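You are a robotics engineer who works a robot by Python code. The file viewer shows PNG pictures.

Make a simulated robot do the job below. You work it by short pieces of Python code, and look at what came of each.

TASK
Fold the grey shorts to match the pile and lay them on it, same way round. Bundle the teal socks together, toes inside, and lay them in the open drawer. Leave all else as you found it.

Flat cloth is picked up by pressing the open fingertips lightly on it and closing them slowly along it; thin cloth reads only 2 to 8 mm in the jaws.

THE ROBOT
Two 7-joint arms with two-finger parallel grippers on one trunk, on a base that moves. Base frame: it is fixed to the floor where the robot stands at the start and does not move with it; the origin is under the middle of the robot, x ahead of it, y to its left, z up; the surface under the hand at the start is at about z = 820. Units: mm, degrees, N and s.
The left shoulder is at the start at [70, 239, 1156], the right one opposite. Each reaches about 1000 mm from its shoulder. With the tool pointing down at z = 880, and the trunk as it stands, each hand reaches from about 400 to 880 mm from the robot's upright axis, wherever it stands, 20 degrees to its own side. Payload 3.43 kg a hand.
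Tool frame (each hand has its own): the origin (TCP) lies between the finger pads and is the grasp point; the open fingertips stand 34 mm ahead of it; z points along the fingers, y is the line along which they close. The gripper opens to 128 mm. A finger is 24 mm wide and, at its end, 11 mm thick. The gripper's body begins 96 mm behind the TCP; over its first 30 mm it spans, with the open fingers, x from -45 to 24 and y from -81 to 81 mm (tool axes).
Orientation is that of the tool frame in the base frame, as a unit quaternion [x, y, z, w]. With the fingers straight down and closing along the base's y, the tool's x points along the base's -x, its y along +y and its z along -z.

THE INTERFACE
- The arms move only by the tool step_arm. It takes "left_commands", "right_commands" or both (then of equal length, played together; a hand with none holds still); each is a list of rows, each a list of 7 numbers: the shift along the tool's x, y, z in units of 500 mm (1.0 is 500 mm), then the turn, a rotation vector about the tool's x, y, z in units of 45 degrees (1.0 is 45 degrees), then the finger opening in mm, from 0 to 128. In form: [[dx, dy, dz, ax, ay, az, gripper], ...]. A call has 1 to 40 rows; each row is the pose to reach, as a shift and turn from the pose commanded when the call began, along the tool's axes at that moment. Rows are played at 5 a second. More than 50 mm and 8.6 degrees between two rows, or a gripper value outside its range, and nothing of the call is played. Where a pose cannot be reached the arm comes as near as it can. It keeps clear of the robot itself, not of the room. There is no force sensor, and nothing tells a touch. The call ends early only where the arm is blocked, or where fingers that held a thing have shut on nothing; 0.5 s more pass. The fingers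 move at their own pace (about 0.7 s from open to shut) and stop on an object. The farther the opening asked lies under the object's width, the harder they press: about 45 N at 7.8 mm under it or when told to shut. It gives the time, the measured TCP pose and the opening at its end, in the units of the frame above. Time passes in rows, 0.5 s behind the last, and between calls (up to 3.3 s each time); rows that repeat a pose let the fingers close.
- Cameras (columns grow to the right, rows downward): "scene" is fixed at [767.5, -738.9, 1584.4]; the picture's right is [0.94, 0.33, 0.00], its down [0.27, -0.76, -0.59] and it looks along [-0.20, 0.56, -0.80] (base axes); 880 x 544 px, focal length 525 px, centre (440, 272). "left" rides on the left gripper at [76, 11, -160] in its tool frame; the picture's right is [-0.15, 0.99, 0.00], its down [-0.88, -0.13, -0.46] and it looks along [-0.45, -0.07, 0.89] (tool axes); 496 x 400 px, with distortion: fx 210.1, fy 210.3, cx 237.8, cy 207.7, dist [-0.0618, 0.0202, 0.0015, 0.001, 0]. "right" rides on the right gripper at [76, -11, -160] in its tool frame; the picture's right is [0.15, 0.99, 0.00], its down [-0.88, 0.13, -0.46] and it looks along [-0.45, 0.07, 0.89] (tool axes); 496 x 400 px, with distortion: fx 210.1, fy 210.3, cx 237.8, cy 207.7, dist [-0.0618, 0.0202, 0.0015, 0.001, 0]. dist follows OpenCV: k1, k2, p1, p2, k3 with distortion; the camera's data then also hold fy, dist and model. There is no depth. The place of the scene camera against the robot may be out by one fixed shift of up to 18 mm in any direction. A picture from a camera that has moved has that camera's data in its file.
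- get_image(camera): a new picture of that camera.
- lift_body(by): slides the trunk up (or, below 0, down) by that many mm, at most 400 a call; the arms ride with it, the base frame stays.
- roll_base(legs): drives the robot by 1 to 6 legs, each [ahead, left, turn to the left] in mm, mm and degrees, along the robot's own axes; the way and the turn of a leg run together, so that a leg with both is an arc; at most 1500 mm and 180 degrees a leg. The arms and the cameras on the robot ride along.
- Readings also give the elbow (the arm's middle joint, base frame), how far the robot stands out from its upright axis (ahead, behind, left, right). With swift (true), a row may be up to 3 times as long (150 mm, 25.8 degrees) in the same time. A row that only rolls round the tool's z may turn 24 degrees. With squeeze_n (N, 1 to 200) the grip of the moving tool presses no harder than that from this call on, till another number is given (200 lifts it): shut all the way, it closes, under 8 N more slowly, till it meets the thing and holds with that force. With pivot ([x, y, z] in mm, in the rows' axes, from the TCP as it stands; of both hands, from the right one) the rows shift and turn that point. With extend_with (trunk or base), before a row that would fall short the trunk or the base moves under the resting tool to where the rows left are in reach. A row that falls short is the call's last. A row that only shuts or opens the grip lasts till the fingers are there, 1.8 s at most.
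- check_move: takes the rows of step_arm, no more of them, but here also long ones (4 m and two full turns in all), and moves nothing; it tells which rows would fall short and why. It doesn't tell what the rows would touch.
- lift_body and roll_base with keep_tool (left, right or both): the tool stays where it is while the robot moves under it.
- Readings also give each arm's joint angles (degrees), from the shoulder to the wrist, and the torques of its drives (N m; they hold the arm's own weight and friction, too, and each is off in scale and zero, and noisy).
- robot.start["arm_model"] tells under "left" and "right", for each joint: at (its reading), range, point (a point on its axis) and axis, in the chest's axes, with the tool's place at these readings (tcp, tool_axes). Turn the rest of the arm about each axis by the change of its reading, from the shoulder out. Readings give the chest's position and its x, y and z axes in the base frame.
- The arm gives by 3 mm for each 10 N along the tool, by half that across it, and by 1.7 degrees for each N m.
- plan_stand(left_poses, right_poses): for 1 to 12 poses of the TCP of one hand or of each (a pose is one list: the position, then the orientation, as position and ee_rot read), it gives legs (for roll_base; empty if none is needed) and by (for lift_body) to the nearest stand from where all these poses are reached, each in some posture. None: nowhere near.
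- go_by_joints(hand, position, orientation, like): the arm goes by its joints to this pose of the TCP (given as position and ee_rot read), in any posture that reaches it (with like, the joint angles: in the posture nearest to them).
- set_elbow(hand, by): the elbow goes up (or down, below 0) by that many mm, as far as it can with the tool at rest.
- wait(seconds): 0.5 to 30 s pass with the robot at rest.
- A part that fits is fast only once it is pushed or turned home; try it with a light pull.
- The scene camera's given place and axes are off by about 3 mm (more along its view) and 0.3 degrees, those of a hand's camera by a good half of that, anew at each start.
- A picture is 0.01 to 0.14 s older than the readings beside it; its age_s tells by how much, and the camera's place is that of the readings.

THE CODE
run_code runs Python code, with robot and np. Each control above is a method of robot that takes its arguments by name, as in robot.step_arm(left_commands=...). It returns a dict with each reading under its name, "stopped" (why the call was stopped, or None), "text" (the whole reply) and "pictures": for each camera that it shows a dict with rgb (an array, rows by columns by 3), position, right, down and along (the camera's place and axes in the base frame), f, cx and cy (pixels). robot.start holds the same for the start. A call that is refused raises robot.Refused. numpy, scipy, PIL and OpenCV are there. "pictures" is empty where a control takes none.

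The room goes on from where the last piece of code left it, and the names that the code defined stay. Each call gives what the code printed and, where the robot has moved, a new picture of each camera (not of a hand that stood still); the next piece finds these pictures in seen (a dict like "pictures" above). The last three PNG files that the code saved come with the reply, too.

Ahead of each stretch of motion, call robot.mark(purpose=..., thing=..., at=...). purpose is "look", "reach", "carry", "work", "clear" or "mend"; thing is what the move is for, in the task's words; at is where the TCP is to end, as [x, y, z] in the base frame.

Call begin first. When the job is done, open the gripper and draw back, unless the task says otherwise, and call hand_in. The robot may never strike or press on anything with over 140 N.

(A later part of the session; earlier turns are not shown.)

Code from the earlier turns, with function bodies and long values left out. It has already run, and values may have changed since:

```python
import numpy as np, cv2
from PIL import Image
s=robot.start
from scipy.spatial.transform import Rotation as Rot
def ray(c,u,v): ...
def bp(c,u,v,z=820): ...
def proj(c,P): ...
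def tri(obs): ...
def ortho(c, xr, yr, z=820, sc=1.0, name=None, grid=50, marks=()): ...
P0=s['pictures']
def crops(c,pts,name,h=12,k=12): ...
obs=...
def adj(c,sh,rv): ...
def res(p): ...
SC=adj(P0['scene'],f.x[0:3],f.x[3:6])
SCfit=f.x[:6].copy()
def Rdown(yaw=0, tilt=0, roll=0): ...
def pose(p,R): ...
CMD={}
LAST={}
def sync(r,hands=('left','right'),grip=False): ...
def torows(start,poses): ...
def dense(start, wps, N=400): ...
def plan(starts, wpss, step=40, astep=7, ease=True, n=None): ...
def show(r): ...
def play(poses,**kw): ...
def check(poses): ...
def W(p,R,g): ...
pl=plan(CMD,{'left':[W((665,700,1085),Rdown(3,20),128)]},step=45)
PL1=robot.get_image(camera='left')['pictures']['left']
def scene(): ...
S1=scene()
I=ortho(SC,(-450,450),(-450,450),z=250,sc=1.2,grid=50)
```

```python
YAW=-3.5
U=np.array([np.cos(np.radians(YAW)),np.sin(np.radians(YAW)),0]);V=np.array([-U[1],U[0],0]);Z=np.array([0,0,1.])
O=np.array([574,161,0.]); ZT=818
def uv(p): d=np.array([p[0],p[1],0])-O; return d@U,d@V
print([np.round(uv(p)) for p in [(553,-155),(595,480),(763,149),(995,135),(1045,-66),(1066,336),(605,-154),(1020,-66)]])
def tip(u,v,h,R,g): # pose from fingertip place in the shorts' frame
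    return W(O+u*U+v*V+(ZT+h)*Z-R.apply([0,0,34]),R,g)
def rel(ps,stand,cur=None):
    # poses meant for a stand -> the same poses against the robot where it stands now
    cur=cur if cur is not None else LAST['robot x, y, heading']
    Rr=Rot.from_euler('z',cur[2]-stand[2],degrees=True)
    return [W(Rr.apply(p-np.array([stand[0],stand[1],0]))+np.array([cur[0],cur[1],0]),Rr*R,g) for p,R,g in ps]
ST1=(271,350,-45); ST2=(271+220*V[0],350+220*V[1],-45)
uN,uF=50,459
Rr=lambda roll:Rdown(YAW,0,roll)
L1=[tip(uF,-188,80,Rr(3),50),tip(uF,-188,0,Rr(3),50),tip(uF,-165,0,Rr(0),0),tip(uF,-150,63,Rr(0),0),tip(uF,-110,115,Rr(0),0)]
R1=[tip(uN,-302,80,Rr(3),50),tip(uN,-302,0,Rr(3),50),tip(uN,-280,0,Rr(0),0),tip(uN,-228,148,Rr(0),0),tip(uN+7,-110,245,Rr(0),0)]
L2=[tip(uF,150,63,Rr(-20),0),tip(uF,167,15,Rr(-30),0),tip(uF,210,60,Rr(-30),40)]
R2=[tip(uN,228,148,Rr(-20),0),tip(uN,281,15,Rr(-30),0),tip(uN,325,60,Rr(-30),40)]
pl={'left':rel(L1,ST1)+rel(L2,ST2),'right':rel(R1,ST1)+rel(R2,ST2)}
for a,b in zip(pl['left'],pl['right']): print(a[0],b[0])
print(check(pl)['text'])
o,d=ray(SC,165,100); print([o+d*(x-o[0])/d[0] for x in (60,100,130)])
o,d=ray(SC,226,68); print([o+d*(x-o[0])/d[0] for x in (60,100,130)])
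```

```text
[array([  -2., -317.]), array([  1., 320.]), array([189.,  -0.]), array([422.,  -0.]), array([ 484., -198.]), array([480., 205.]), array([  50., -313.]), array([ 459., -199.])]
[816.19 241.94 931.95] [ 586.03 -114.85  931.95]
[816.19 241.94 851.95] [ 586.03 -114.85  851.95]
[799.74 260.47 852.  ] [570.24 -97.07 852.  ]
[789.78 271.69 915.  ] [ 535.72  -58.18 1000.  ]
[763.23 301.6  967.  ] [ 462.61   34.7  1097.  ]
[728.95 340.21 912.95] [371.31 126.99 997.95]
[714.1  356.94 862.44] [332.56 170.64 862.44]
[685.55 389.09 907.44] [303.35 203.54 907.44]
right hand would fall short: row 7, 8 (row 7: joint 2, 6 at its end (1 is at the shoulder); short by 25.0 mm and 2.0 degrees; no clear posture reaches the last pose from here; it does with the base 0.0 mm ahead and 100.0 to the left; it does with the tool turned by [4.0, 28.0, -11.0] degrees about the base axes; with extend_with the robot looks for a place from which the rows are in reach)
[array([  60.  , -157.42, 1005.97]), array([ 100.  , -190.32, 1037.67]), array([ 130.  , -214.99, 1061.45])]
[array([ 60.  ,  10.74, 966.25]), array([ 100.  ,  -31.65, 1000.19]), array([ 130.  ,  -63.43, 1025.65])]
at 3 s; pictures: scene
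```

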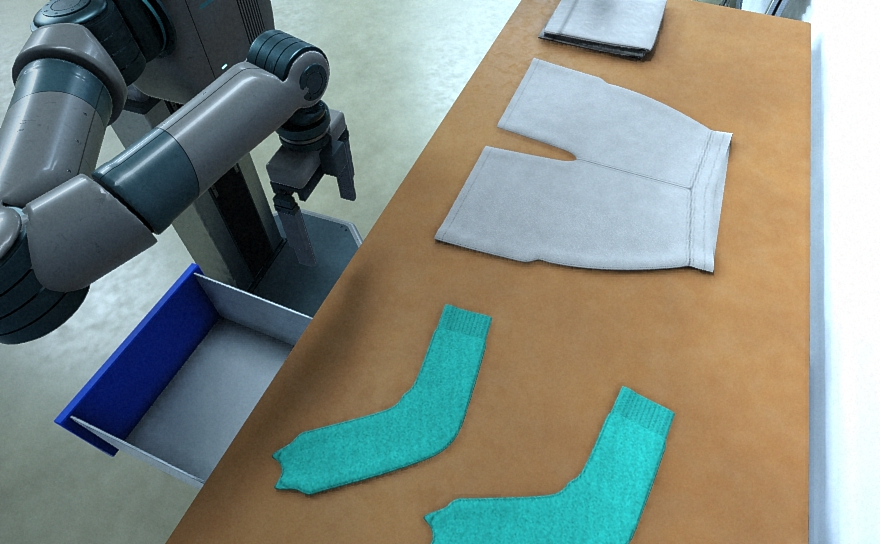

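```python
AM=s['arm_model']
def rodr(a,t):
    K=np.array([[0,-a[2],a[1]],[a[2],0,-a[0]],[-a[1],a[0],0]]);return np.eye(3)+np.sin(t)*K+(1-np.cos(t))*K@K
for h in AM:
    m=AM[h];m['P']=np.array(m['point']);m['A']=np.array(m['axis']);m['A']/=np.linalg.norm(m['A'],axis=1)[:,None];m['rg']=np.array(m['range']);m['R0']=Rot.from_matrix(np.array(m['tool_axes']).T).as_matrix()
def fk(h,q):
    m=AM[h];R=np.eye(3);t=np.zeros(3);pts=[];ax=[]
    for i in range(7):
        pts.append(R@m['P'][i]+t);ax.append(R@m['A'][i])
        Ri=rodr(m['A'][i],np.radians(q[i]-m['at'][i]));t=t+R@(m['P'][i]-Ri@m['P'][i]);R=R@Ri
    return R@np.array(m['tcp'])+t,R@m['R0'],np.array(pts),np.array(ax)
def tochest(p,R,st,cz=1156):
    Rb=Rot.from_euler('z',st[2],degrees=True).inv()
    return Rb.apply(p-np.array([st[0],st[1],cz]))-np.array([5,0,0]),(Rb*R).as_matrix()
def ik(h,p,R,q0,ez=None,it=40):
    q=np.array(q0,float);m=AM[h];rg=m['rg']
    for _ in range(it):
        pp,RR,pts,ax=fk(h,q)
        e=np.r_[p-pp,200*Rot.from_matrix(R@RR.T).as_rotvec()]
        J=np.vstack([np.cross(ax,pp-pts).T,200*ax.T])
        if ez is not None:
            Je=np.cross(ax,pts[3]-pts)[:,2].copy();Je[3:]=0
            J=np.vstack([J,.1*Je]);e=np.r_[e,.1*(ez-pts[3][2])]
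        dq=np.degrees(np.linalg.solve(J.T@J+100*np.eye(7),J.T@e))
        dq*=min(1,15/np.abs(dq).max());q=np.clip(q+dq,rg[:,0],rg[:,1])
        if np.abs(dq).max()<.02:break
    pp,RR,pts,ax=fk(h,q)
    return q,np.linalg.norm(p-pp)+np.degrees(Rot.from_matrix(R@RR.T).magnitude()),np.min(np.minimum(q-rg[:,0],rg[:,1]-q))
def caps(h,q):
    p,R,pts,_=fk(h,q)
    T=lambda x:p+R@np.array(x)
    return [(pts[1],pts[3],70),(pts[3],pts[5],55),(pts[5],T([0,0,-130]),45),(T([-10,-55,-112]),T([-10,55,-112]),38),(T([76,0,-165]),T([40,0,-165]),35),(T([0,0,-100]),T([0,0,25]),22)]
def segd(a,b,c,d):
    t=np.linspace(0,1,15)[:,None];A=a+(b-a)*t;B=c+(d-c)*t
    return np.min(np.linalg.norm(A[:,None]-B[None],axis=2))
def clear(ql,qr): return min(segd(a,b,c,d)-r1-r2 for a,b,r1 in caps('left',ql) for c,d,r2 in caps('right',qr))
def sim(L,Rr_,sts,cz=1156,ez=20,verbose=True,q0=None):
    ql,qr=q0 or (LAST['left_joint angles'],LAST['right_joint angles']);out=[]
    for a,b,st in zip(L,Rr_,sts):
        ql,el,ml=ik('left',*tochest(a[0],a[1],st,cz),ql,ez);qr,er,mr=ik('right',*tochest(b[0],b[1],st,cz),qr,ez)
        c=clear(ql,qr);out.append((el,er,ml,mr,c))
        if verbose:print(np.round(ql),np.round(qr),'err %.0f %.0f marg %.0f %.0f clear %.0f'%out[-1])
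    return np.array(out)
def ends(ln,lf):
    return [tip(uF,150,63,Rr(-lf*.66),0),tip(uF,167,15,Rr(-lf),0),tip(uF,205,60,Rr(-lf),40)],[tip(uN,228,148,Rr(-ln*.66),0),tip(uN,281,15,Rr(-ln),0),tip(uN,315,60,Rr(-ln*.7),40)]
L2,R2=ends(20,30)
sim(L1+L2,R1+R2,[ST1]*5+[ST2]*3)
for hd in (-25,-35,-45):
  for bx in (250,290):
    for by in (330,390):
      for cz in (1156,1080):
        a=(bx,by,hd);b=(bx+220*V[0],by+220*V[1],hd)
        o=sim(L1+L2,R1+R2,[a]*5+[b]*3,cz,verbose=False)
        print(hd,bx,by,cz,np.round(o[:,:2].max(0)),np.round(o[:,2:].min(0)))
```

```text
[  93.   13. -101.   31.   99.  -90.   59.] [  93.   31.  -93.  102.  -85.   87. -151.] err 0 0 marg 25 21 clear 259
[  95.    6. -147.   28.  144.  -74.   51.] [  94.   29. -107.  101.  -86.   73. -151.] err 10 0 marg 0 21 clear 255
[  95.   18. -123.   44.  117.  -72.   62.] [  94.   27. -107.  104.  -90.   75. -145.] err 0 0 marg 24 27 clear 260
[  93.   24. -101.   50.   99.  -85.   67.] [  92.   24.  -80.  108.  -85.  100. -137.] err 0 0 marg 30 15 clear 252
[ 93.  31. -87.  59.  90. -95.  70.] [  90.    7.  -62.  107.  -80.  115. -119.] err 0 9 marg 20 0 clear 195
[  95.   49. -102.   81.  101.  -64.   70.] [  92.  -10.  -80.  111.  -87.  112. -100.] err 0 0 marg 45 3 clear 120
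[  97.   54. -116.   85.  110.  -43.   62.] [  94.  -22. -103.  106.  -92.   95.  -94.] err 0 0 marg 31 1 clear 63
[  97.   61. -108.   90.  107.  -51.   63.] [ 93. -21. -94. 106. -90.  98. -94.] err 0 0 marg 39 2 clear 55
-25 250 330 1156 [69.  6.] [  0.   0. -94.]
-25 250 330 1080 [75. 82.] [   0.    0. -114.]
-25 250 390 1156 [100.   6.] [  0.   0. -77.]
-25 250 390 1080 [97. 83.] [  0.   0. -82.]
-25 290 330 1156 [1157.    4.] [ 0.  0. 17.]
-25 290 330 1080 [202.  79.] [  0.   0. -97.]
-25 290 390 1156 [1367.    4.] [  0.   0. 107.]
-25 290 390 1080 [203.  80.] [  0.   0. -54.]
-35 250 330 1156 [1309.    7.] [  0.   0. 124.]
-35 250 330 1080 [28. 85.] [ 2.  0. 60.]
-35 250 390 1156 [1299.    8.] [ 0.  0. 90.]
-35 250 390 1080 [1182.   86.] [ 0.  0. 78.]
-35 290 330 1156 [18.  6.] [ 0.  0. 67.]
-35 290 330 1080 [1141.   82.] [ 0.  0. 83.]
-35 290 390 1156 [40.  6.] [ 10.   0. 110.]
-35 290 390 1080 [99. 83.] [   0.    0. -104.]
-45 250 330 1156 [13. 22.] [ 0.  0. 59.]
-45 250 330 1080 [ 0. 89.] [ 6.  0. 44.]
-45 250 390 1156 [1284.   10.] [ 0.  0. 92.]
-45 250 390 1080 [29. 90.] [ 0.  0. 78.]
-45 290 330 1156 [ 0. 10.] [20.  0. 42.]
-45 290 330 1080 [ 0. 86.] [ 6.  0. 36.]
-45 290 390 1156 [17.  8.] [ 0.  0. 83.]
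-45 290 390 1080 [1207.   87.] [ 0.  0. 92.]
at 3 s; pictures: none, as the robot has not moved
```

```python
def ik(h,p,R,q0,ez=None,it=60):
    q=np.array(q0,float);m=AM[h];rg=m['rg'];mid=rg.mean(1);hw=(rg[:,1]-rg[:,0])/2
    for k in range(it):
        pp,RR,pts,ax=fk(h,q)
        e=np.r_[p-pp,200*Rot.from_matrix(R@RR.T).as_rotvec()]
        J=np.vstack([np.cross(ax,pp-pts).T,200*ax.T])
        Ji=np.linalg.solve(J.T@J+60*np.eye(7),J.T)
        dq=np.degrees(Ji@e)
        if k<it-10:
            n=np.linalg.svd(J)[2][-1]; g=-((q-mid)/hw)**7*8
            Je=np.cross(ax,pts[3]-pts)[:,2].copy();Je[3:]=0
            g=g+Je/300*np.clip(((ez or 0)-pts[3][2])/100,-1,1)*1.0
            dq=dq+n*(n@g)
        dq*=min(1,12/np.abs(dq).max());q=np.clip(q+dq,rg[:,0],rg[:,1])
    pp,RR,pts,ax=fk(h,q)
    return q,np.linalg.norm(p-pp)+np.degrees(Rot.from_matrix(R@RR.T).magnitude()),np.min(np.minimum(q-rg[:,0],rg[:,1]-q))
RIDE=280
L1=[tip(uF,-188,80,Rr(3),50),tip(uF,-188,0,Rr(3),50),tip(uF,-165,0,Rr(0),0),tip(uF,-158,42,Rr(0),0),tip(uF,-140,80,Rr(0),0)]
R1=[tip(uN,-302,80,Rr(3),50),tip(uN,-302,0,Rr(3),50),tip(uN,-280,0,Rr(0),0),tip(uN+2,-240,125,Rr(0),0),tip(uN+5,-140,220,Rr(0),0)]
for ST1 in [(285,330,-45),(285,350,-42),(270,340,-48)]:
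    ST2=(ST1[0]+RIDE*V[0],ST1[1]+RIDE*V[1],ST1[2])
    L2,R2=ends(25,30)
    sim(L1+L2,R1+R2,[ST1]*5+[ST2]*3)
    pl={'left':rel(L1,ST1)+rel(L2,ST2),'right':rel(R1,ST1)+rel(R2,ST2)}
    print(ST1,check(pl)['text'])
```

```text
[ 92.  20. -94.  46.  92. -92.  67.] [  95.   31.  -95.  107.  -84.   85. -147.] err 0 0 marg 23 25 clear 259
[ 86.  19. -96.  44.  92. -85.  67.] [  90.   31. -102.  106.  -90.   77. -147.] err 0 0 marg 30 25 clear 259
[ 87.  26. -96.  55.  92. -82.  70.] [  92.   28. -103.  109.  -93.   78. -140.] err 0 0 marg 33 32 clear 260
[ 90.  28. -96.  58.  94. -85.  71.] [ 100.   25.  -94.  112.  -81.   87. -136.] err 0 0 marg 30 28 clear 251
[ 94.  30. -97.  62.  95. -88.  73.] [ 108.   15.  -86.  112.  -71.   91. -124.] err 0 0 marg 27 24 clear 208
[ 87.  45. -89.  79.  94. -70.  74.] [ 111.   -5.  -96.  116.  -78.   91. -104.] err 0 0 marg 45 18 clear 140
[ 80.  52. -89.  85.  94. -55.  71.] [  97.  -20. -107.  110.  -91.   95.  -92.] err 0 0 marg 58 3 clear 70
[ 83.  58. -87.  90.  96. -59.  71.] [ 101.  -19. -100.  111.  -86.   91.  -93.] err 0 0 marg 54 4 clear 68
(285, 330, -45) every row is in reach
[ 90.   8. -89.  28.  88. -94.  59.] [  95.   37.  -95.  107.  -84.   85. -149.] err 0 0 marg 21 23 clear 259
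[ 85.   6. -91.  25.  87. -87.  57.] [  90.   36. -101.  106.  -90.   78. -149.] err 0 0 marg 23 23 clear 259
[ 86.  16. -93.  43.  91. -84.  65.] [  91.   33. -103.  110.  -93.   78. -142.] err 0 0 marg 31 30 clear 260
[ 89.  18. -95.  47.  93. -86.  67.] [ 100.   31.  -94.  113.  -81.   87. -137.] err 0 0 marg 29 28 clear 251
[ 93.  22. -96.  52.  95. -88.  68.] [ 108.   21.  -87.  114.  -71.   92. -125.] err 0 0 marg 27 23 clear 208
[ 87.  37. -89.  72.  94. -70.  72.] [ 111.    0.  -97.  118.  -78.   91. -103.] err 0 0 marg 45 23 clear 156
[ 81.  45. -89.  79.  95. -55.  69.] [  98.  -16. -108.  113.  -91.   93.  -91.] err 0 0 marg 58 7 clear 90
[ 84.  50. -87.  85.  96. -59.  70.] [ 101.  -14. -101.  114.  -86.   90.  -92.] err 0 0 marg 56 9 clear 92
(285, 350, -42) every row is in reach
[ 92.  22. -93.  43.  91. -92.  65.] [  94.   26.  -95.  100.  -84.   85. -151.] err 0 0 marg 23 21 clear 259
[ 86.  21. -95.  41.  91. -86.  64.] [  90.   25. -101.   99.  -89.   78. -151.] err 0 0 marg 29 21 clear 259
[ 86.  29. -96.  53.  92. -83.  69.] [  91.   23. -103.  103.  -91.   78. -145.] err 0 0 marg 32 27 clear 260
[ 90.  30. -96.  56.  94. -85.  70.] [ 100.   21.  -94.  106.  -81.   87. -140.] err 0 0 marg 30 28 clear 251
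[ 94.  33. -97.  60.  95. -88.  71.] [ 107.   12.  -87.  106.  -71.   92. -129.] err 0 0 marg 27 23 clear 203
[ 87.  48. -89.  77.  94. -70.  73.] [ 110.   -7.  -96.  111.  -79.   91. -109.] err 0 0 marg 45 16 clear 137
[ 79.  55. -88.  83.  95. -55.  69.] [  96.  -22. -106.  106.  -93.   95.  -97.] err 0 0 marg 59 1 clear 69
[ 82.  60. -86.  88.  97. -59.  69.] [ 100.  -21. -100.  107.  -87.   92.  -98.] err 0 0 marg 56 2 clear 68
(270, 340, -48) every row is in reach
at 3 s; pictures: scene
```

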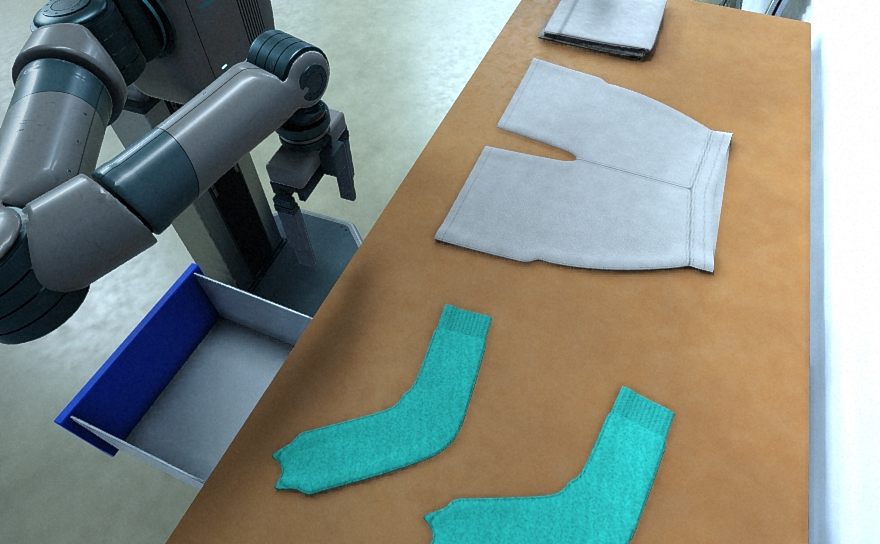

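```python
ST1=(288,338,-43)
def leg_to(st):
    c=LAST['robot x, y, heading']; th=st[2]-c[2]
    d=Rot.from_euler('z',-c[2]-th/2,degrees=True).apply([st[0]-c[0],st[1]-c[1],0])
    k=1 if abs(th)<1e-3 else np.radians(th/2)/np.sin(np.radians(th/2))
    return [float(k*d[0]),float(k*d[1]),float(th)]
def roll(legs,**kw):
    r=robot.roll_base(legs=legs,**kw); sync(r); show(r)
    if r['stopped']: print(r['text'])
    return r
pre={'left':rel([tip(uF,-188,85,Rr(3),50)],ST1),'right':rel([tip(uN,-302,85,Rr(3),50)],ST1)}
pl=plan(CMD,pre,step=45)
t=check(pl)['text'];print(t,len(pl['left']),leg_to(ST1))
assert 'every row' in t
robot.mark(purpose='reach',thing='grey shorts',at=[float(x) for x in tip(uF,-188,0,Rr(3),50)[0]])
r=play(pl)
r=roll([leg_to(ST1)])
```

```text
every row is in reach 14 [147.88823763372923, 432.27481240101923, -43.1]
stopped: None | t 8.0
left [802.6, 210.7, 937.5] err [-1.   0.3  0.5] ang 0.2 grip 49.0 q [89.0, 16.0, -81.8, 43.6, 82.1, -97.1, 66.6] elbow [491.0, 326.0, 1154.0]
right [559.8, -137.4, 938.3] err [-1.3  0.7  1.3] ang 0.3 grip 49.0 q [88.0, 35.2, -84.1, 109.5, -87.9, 93.4, -145.0] elbow [439.0, -460.0, 1147.0]
base [-0.8, -2.1, 0.1] chest [5.8, -0.2, 1156.4]
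stopped: None | t 10.9
left [1018.0, -60.4, 939.0] err [0. 0. 0.] ang 0.0 grip 49.0 q [89.0, 15.9, -81.7, 43.3, 82.2, -97.3, 66.4] elbow [872.0, 238.0, 1154.0]
right [602.5, -146.2, 938.7] err [0. 0. 0.] ang 0.0 grip 49.0 q [88.1, 35.2, -84.0, 109.5, -87.9, 93.4, -145.0] elbow [293.0, -296.0, 1148.0]
base [289.7, 341.1, -43.5] chest [294.8, 334.8, 1156.3]
at 11 s; pictures: scene, right, left
```

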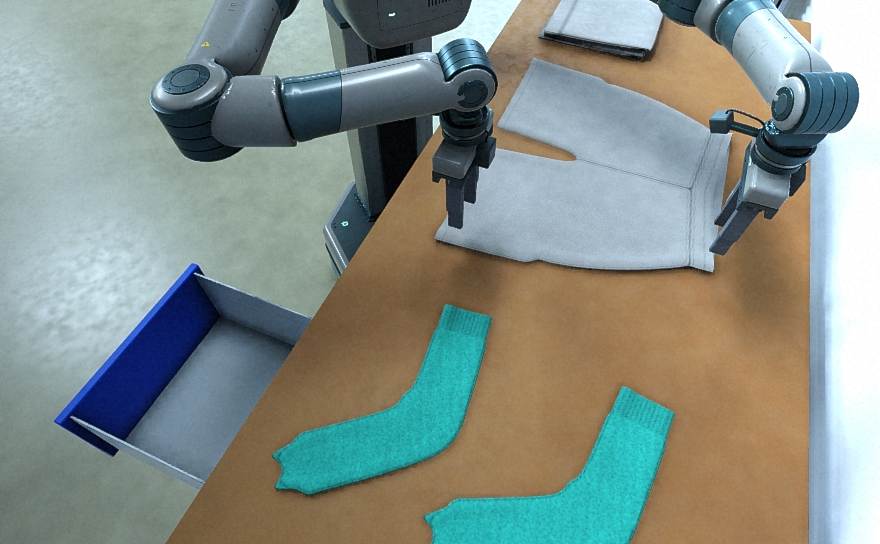

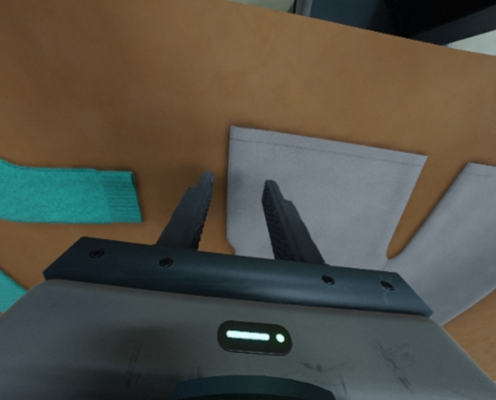

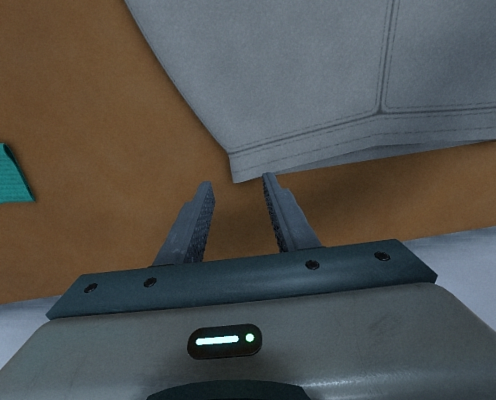

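```python
A1=dict(seen)
def sub(c,pts):
    g=cv2.cvtColor(c['rgb'],cv2.COLOR_RGB2HSV)[...,1].astype('f4')
    return cv2.cornerSubPix(g,np.array(pts,'f4').reshape(-1,1,2),(4,4),(-1,-1),(3,40,.01)).reshape(-1,2)
pr=sub(A1['right'],[(230,125),(427,155),(467,163)]);print(pr)
for k,p in zip('ABC',pr):
    print(k,tri([(A1['right'],*p),(P0['left'],*obs[k]['left']),(P0['right'],*obs[k]['right'])]))
print('waist',tri([(A1['left'],233,182.5),(S1,713,270)]),tri([(A1['left'],380,112),(S1,691,188)]),tri([(A1['left'],380,112),(PL1,58,235)]))
print('cuff',tri([(A1['right'],132,171),(P0['right'],*obs['F']['right']),(S1,*obs['F']['scene'])]),tri([(A1['right'],142.5,222),(P0['left'],*obs['G']['left'])]))
a=ortho(A1['left'],(900,1100),(-150,50),z=824,sc=4,grid=20,marks=[O+uF*U+v*V for v in(-213,-163)])
b=ortho(A1['right'],(520,720),(-250,-50),z=823,sc=4,grid=20,marks=[O+uN*U+v*V for v in(-327,-277)])
Image.fromarray(np.hstack([a,b])).save('o1.png')
Image.fromarray(A1['left']['rgb'][50:300,120:496]).resize((1504,1000),Image.BICUBIC).save('l.png')
print(LAST['left_joint torques'],LAST['right_joint torques'])
```

```text
[[229.74 125.21]
 [427.88 155.77]
 [467.36 161.68]]
A (array([ 553.23, -154.3 ,  824.54]), [np.float64(0.5113890342331967), np.float64(1.2962372020119501), np.float64(0.8034018356809136)])
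B (array([570.66, 128.42, 822.48]), [np.float64(0.7064994912060809), np.float64(0.2639471719283705), np.float64(0.6466765137109156)])
C (array([575.01, 197.18, 821.09]), [np.float64(0.6467032214574406), np.float64(1.1181776646534525), np.float64(0.778072709128665)])
waist (array([1041.72,  -65.61,  825.49]), [np.float64(1.4302601729373443), np.float64(1.430260172937326)]) (array([994.38, 139.89, 819.24]), [np.float64(2.060865344850335), np.float64(2.0608653448501135)]) (array([992.  , 138.51, 822.11]), [np.float64(0.1386839146965108), np.float64(0.13868391469644772)])
cuff (array([ 619.36, -282.8 ,  821.57]), [np.float64(0.3247218524096599), np.float64(0.3629320839603001), np.float64(0.5166638294175916)]) (array([ 699.84, -279.41,  820.52]), [np.float64(0.19501844992292175), np.float64(0.19501844992298645)])
[29.93, -0.36, 7.21, 0.19, -0.19, -0.1, -0.22] [24.9, -0.92, 10.67, 0.16, 0.0, -0.16, -0.11]
at 11 s; pictures: o1.png, l.png
```

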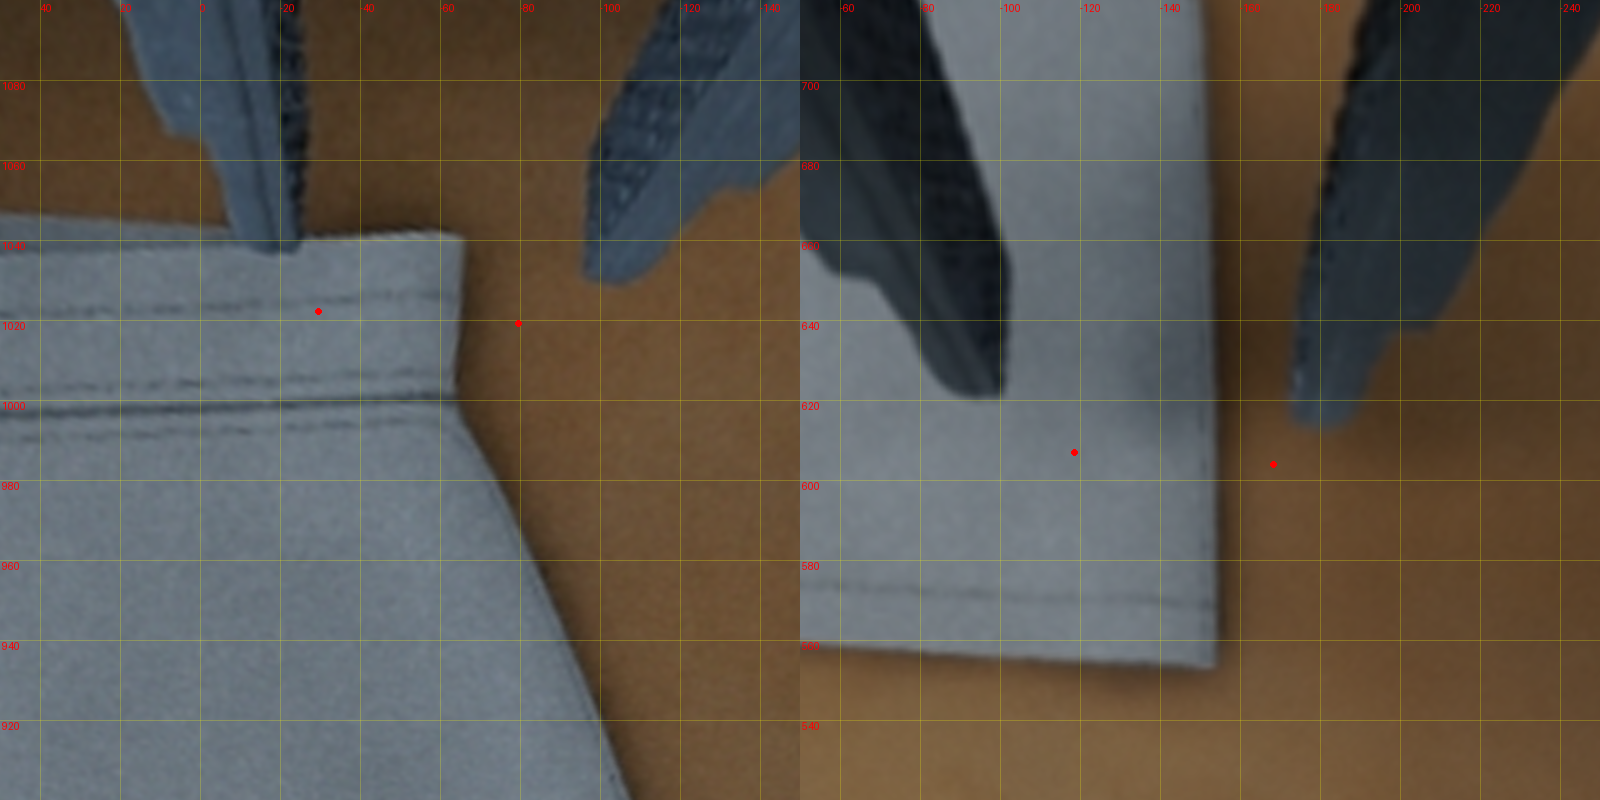

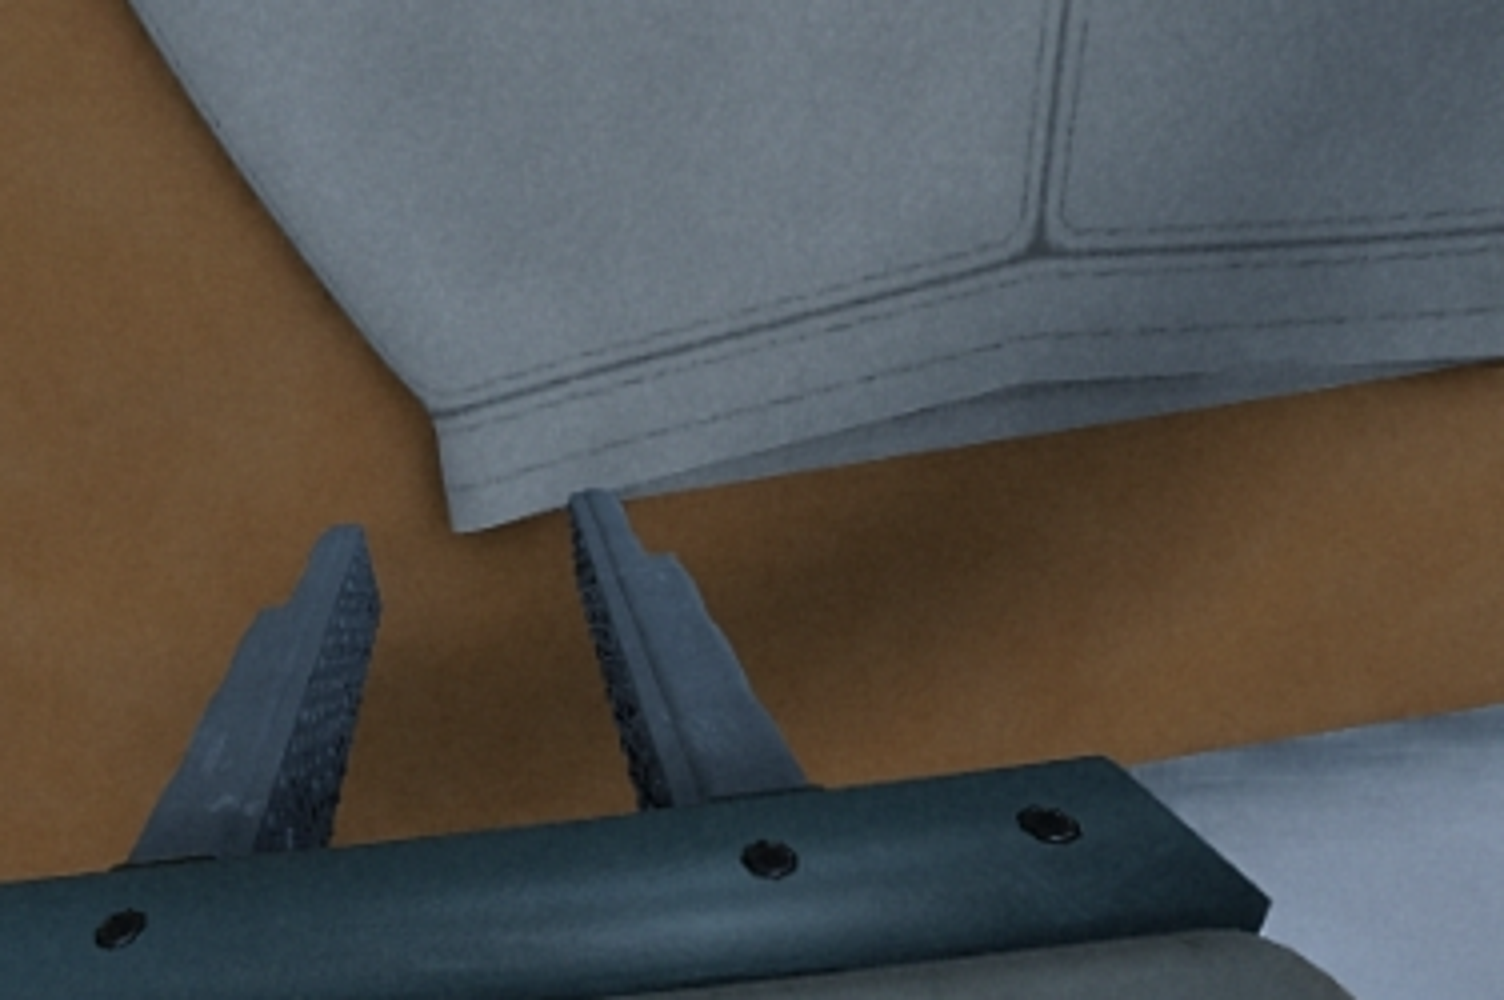

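```python
pl=plan(CMD,{'left':[tip(uF,-188,20,Rr(3),50),tip(uF,-188,0,Rr(3),50)],'right':[tip(uN,-302,20,Rr(3),50),tip(uN,-302,0,Rr(3),50)]},step=25)
r=play(pl)
print(LAST['left_joint torques'],LAST['right_joint torques'])
def cam(h): return robot.get_image(camera=h)['pictures'][h]
def zoomhands(name='h.png',hs=('left','right'),box=(130,110,350,270),k=4,gam=.8):
    ims=[]
    for h in hs:
        c=cam(h);a=c['rgb'][box[1]:box[3],box[0]:box[2]]
        a=(255*(a/255)**gam).astype('u1')
        ims.append(np.array(Image.fromarray(a).resize((a.shape[1]*k,a.shape[0]*k),Image.BICUBIC)))
    Image.fromarray(np.hstack(ims)).save(name)
zoomhands()
```

```text
stopped: None | t 12.5
left [1021.6, -55.4, 856.0] err [1. 1. 4.] ang 0.2 grip 49.0 q [82.4, 15.7, -81.4, 42.1, 78.9, -91.5, 65.9] elbow [869.0, 239.0, 1106.0]
right [606.5, -144.7, 856.4] err [1.1 0.6 4.4] ang 0.4 grip 49.0 q [81.0, 34.7, -87.5, 108.2, -96.0, 88.2, -146.5] elbow [295.0, -292.0, 1100.0]
base [289.9, 341.2, -43.5] chest [294.9, 336.3, 1156.7]
[24.4, -0.93, 6.49, 1.36, 0.49, -0.56, -0.04] [20.11, -1.51, 7.01, 1.33, 0.87, -0.43, -0.04]
at 12 s; pictures: scene, right, left, h.png
```

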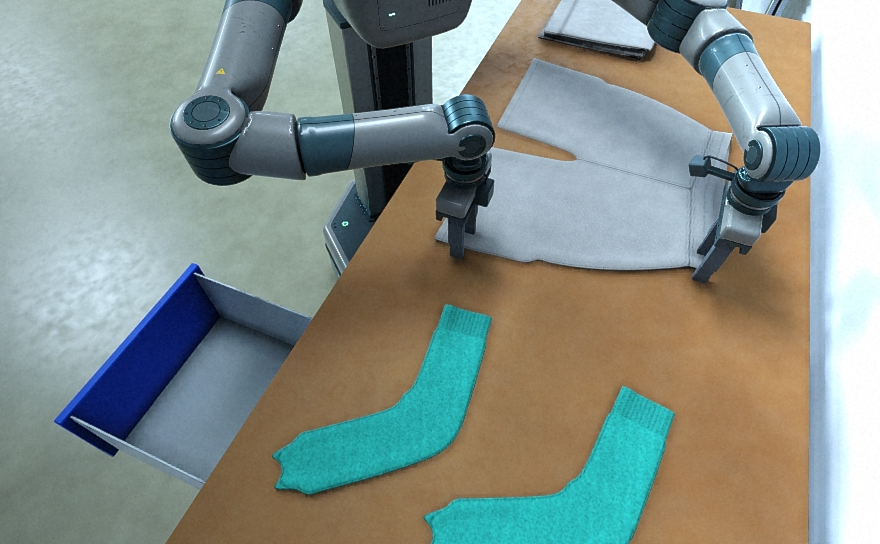

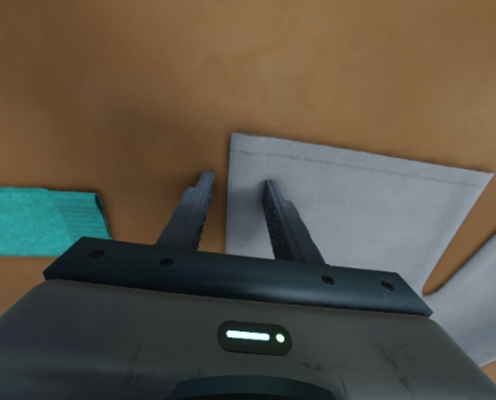

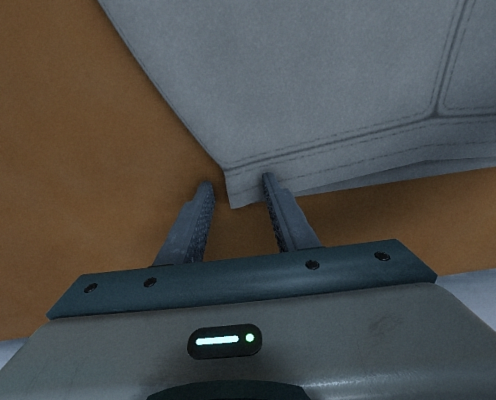

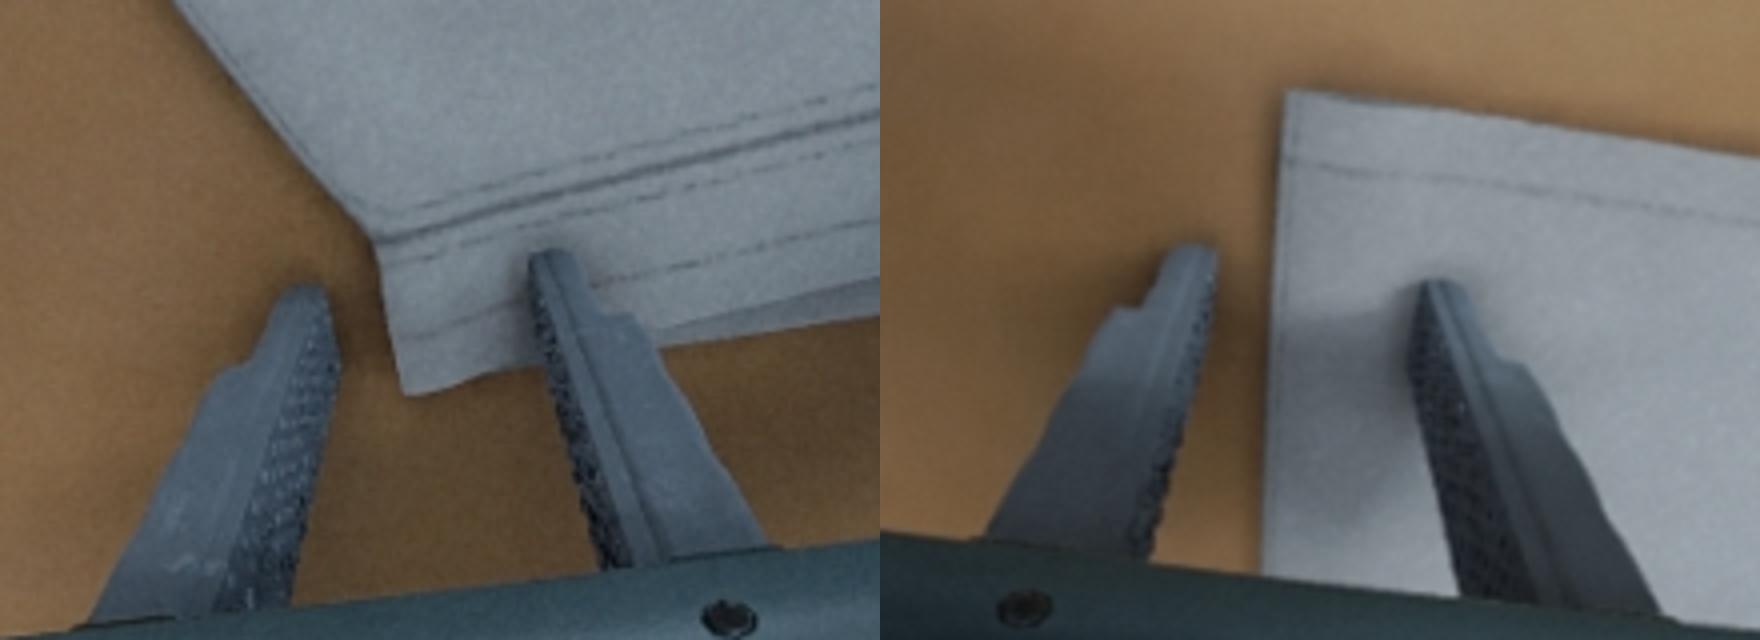

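```python
ZT=820
gs=[44,37,30,23,16,8,0,0]
pl={'left':[tip(uF,-163-max(g,5)/2,-1,Rr(3*g/50),g) for g in gs],'right':[tip(uN,-277-max(g,5)/2,-1,Rr(3*g/50),g) for g in gs]}
r=play(pl)
zoomhands()
```

```text
stopped: None | t 14.2
left [1021.9, -33.5, 857.1] err [-0.1 -1.3  4.1] ang 0.2 grip 4.2 q [81.9, 22.4, -81.7, 53.0, 80.7, -89.5, 69.9] elbow [893.0, 283.0, 1103.0]
right [608.1, -121.7, 857.1] err [ 1.3 -0.7  4.1] ang 0.3 grip 3.0 q [81.4, 32.4, -88.4, 111.1, -97.9, 89.6, -141.5] elbow [311.0, -287.0, 1101.0]
base [289.8, 341.2, -43.5] chest [294.5, 336.4, 1156.2]
at 14 s; pictures: scene, right, left, h.png
```

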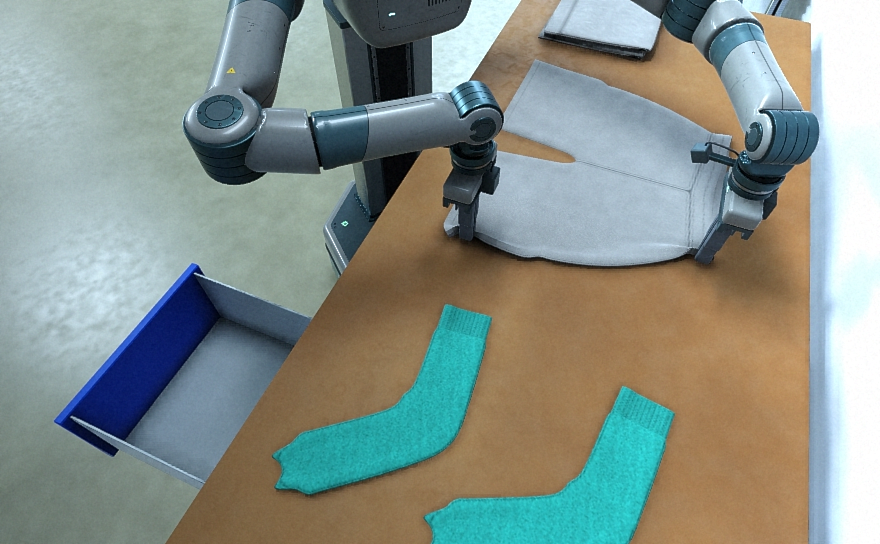

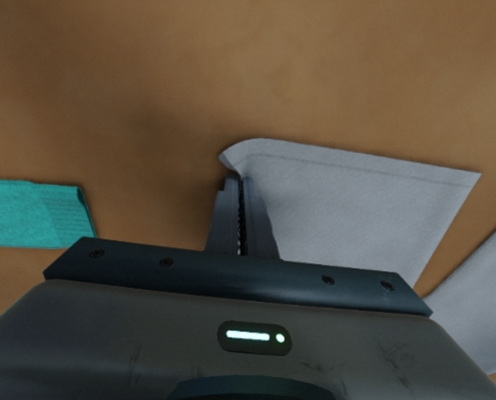

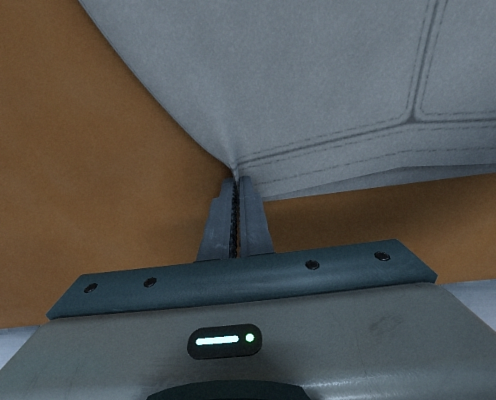

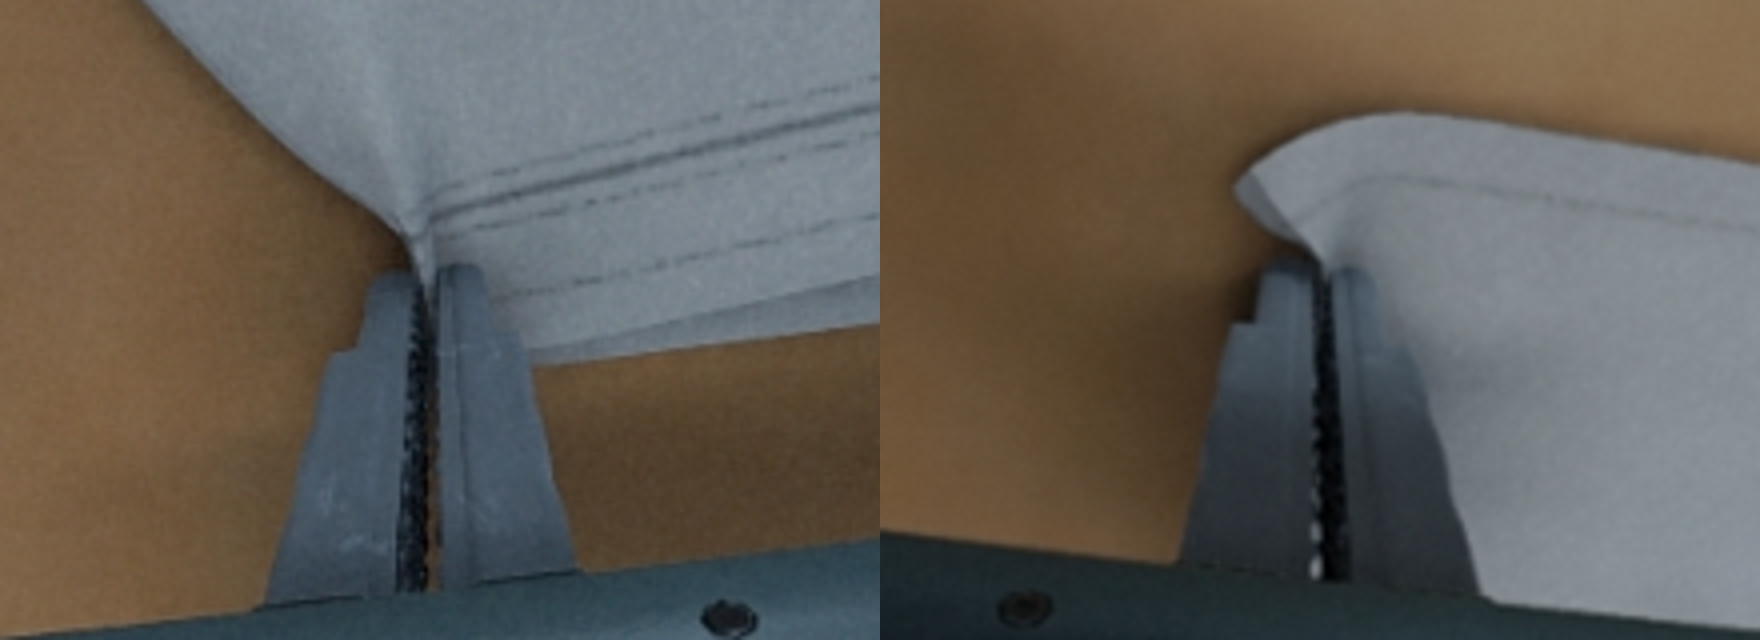

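```python
pl=plan(CMD,{'left':[tip(uF,-164,14,Rr(0),0),tip(uF,-157,46,Rr(0),0),tip(uF,-138,82,Rr(0),0)],
             'right':[tip(uN,-276,35,Rr(0),0),tip(uN+3,-238,128,Rr(0),0),tip(uN+6,-140,218,Rr(0),0)]},step=30)
t=check(pl)['text'];print(t,len(pl['left']));assert 'every row' in t
robot.mark(purpose='work',thing='grey shorts',at=[float(x) for x in tip(uN,281,15,Rr(-25),0)[0]])
r=play(pl)
S=scene();ortho(S,(480,1130),(-220,560),z=822,sc=1.8,name='o1.png')
```

```text
every row is in reach 11
stopped: None | t 17.9
left [1024.4, -4.3, 935.6] err [ 0.7  0.5 -0.4] ang 0.1 grip 4.2 q [86.8, 27.7, -79.4, 61.5, 83.0, -96.3, 73.0] elbow [911.0, 318.1, 1141.0]
right [622.2, 17.7, 1071.6] err [ 0.9 -0.1 -0.4] ang 0.4 grip 3.0 q [100.7, 17.4, -76.9, 114.4, -73.8, 100.3, -120.6] elbow [408.0, -235.0, 1241.0]
base [289.8, 341.2, -43.5] chest [296.5, 336.1, 1155.9]
at 18 s; pictures: scene, right, left, o1.png
```

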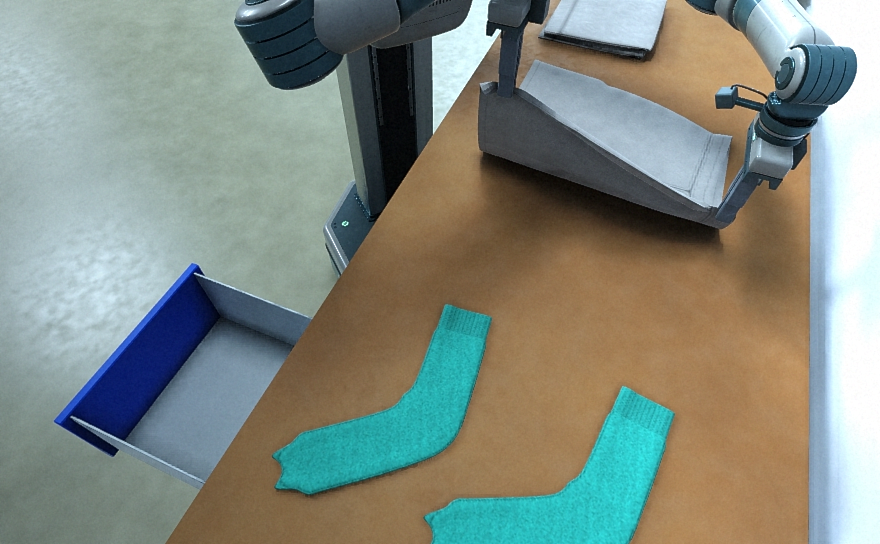

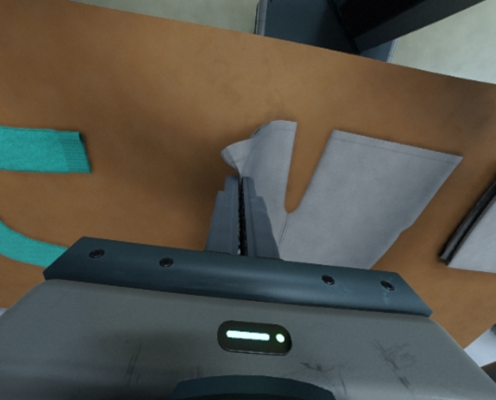

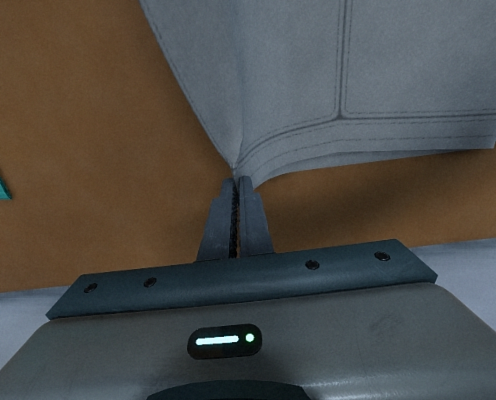

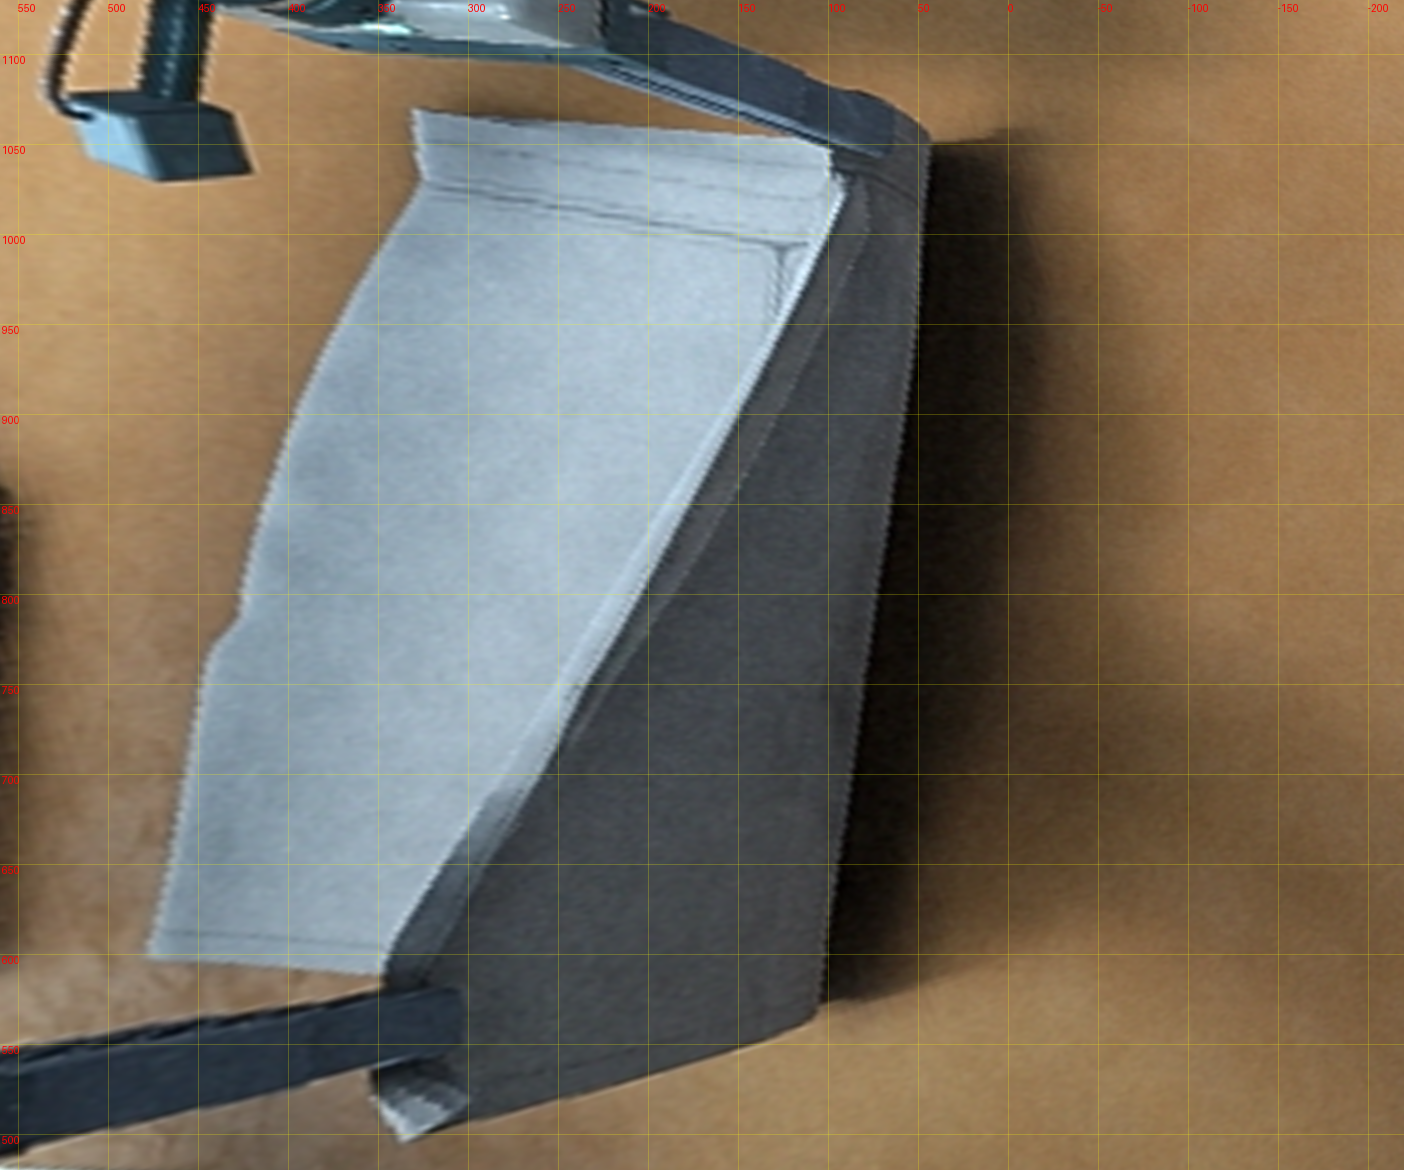

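```python
print(bp(seen['left'],341.5,117.5,822),bp(seen['right'],462,155.5,824),bp(seen['right'],333,129.5,822),bp(seen['right'],288,213,822),bp(seen['left'],493,147,825))
O=np.array([577,153.5,0.])
b=LAST['robot x, y, heading']
ST2=(b[0]+268*V[0],b[1]+268*V[1],b[2])
r=roll([leg_to(ST2)])
print(uv(LAST['left_position']),uv(LAST['right_position']))
```

```text
[991.05 131.51 822.  ] [594.09 472.14 824.  ] [573.74 193.94 822.  ] [756.84 143.34 822.  ] [1065.73  326.18  825.  ]
stopped: None | t 20.7
left [1041.9, 265.9, 934.5] err [0. 0. 0.] ang 0.0 grip 4.2 q [86.8, 27.6, -79.4, 61.4, 83.0, -96.3, 73.0] elbow [928.0, 588.0, 1140.0]
right [640.0, 287.4, 1071.3] err [0. 0. 0.] ang 0.0 grip 2.9 q [100.6, 17.4, -76.9, 114.3, -73.8, 100.3, -120.6] elbow [426.0, 34.0, 1241.0]
base [309.4, 607.4, -43.4] chest [313.5, 605.0, 1155.8]
(np.float64(457.17101194260806), np.float64(140.57181737237278)) (np.float64(54.70809285686028), np.float64(137.49630749938393))
at 21 s; pictures: scene, right, left
```

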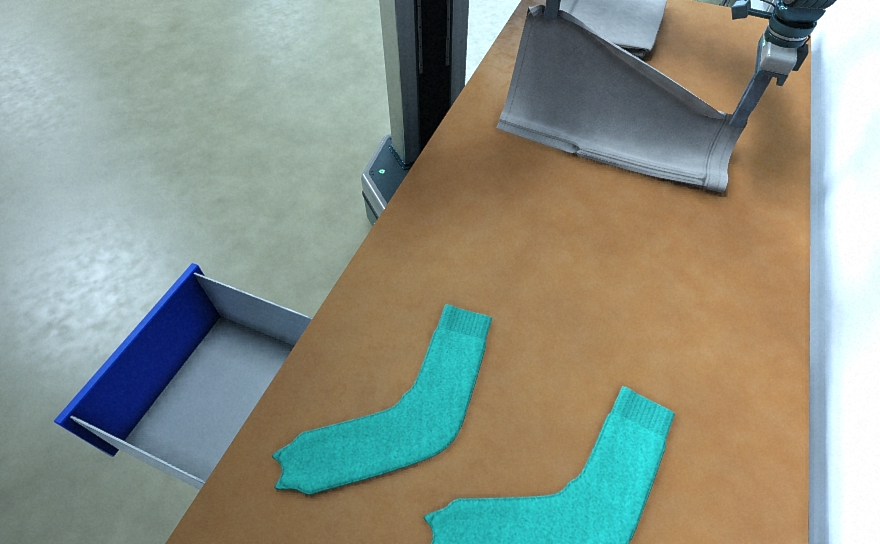

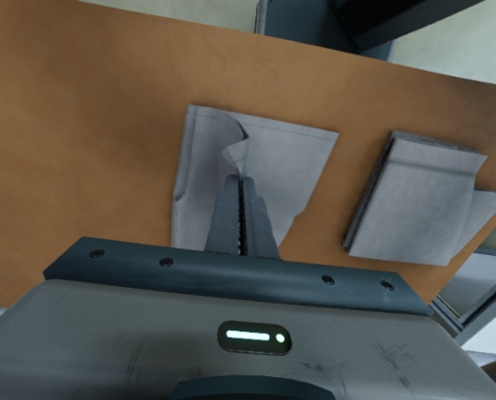

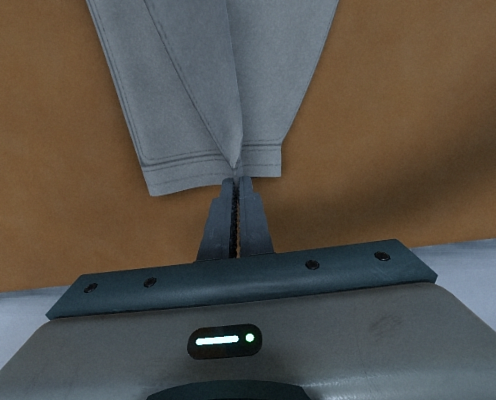

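```python
S=scene();ortho(S,(480,1130),(50,560),z=824,sc=2,name='o1.png')
a=ortho(seen['left'],(800,1120),(80,480),z=824,sc=2.5,grid=20)
b=ortho(seen['right'],(520,840),(100,500),z=824,sc=2.5,grid=20)
Image.fromarray(np.hstack([a,b])).save('o2.png')
zoomhands(box=(130,80,350,240))
print(uv(bp(seen['left'],281,176,825)),uv(bp(seen['left'],281.5,144,825)),uv(bp(seen['right'],339,132.5,824)),uv(bp(seen['right'],189,104,825)))
```

```text
(np.float64(478.3760900650697), np.float64(196.40128019228814)) (np.float64(436.3363996325866), np.float64(199.51394610130495)) (np.float64(-1.8003131348851937), np.float64(322.5113187906067)) (np.float64(-6.7937511159637545), np.float64(42.203718214833955))
at 21 s; pictures: o1.png, o2.png, h.png
```

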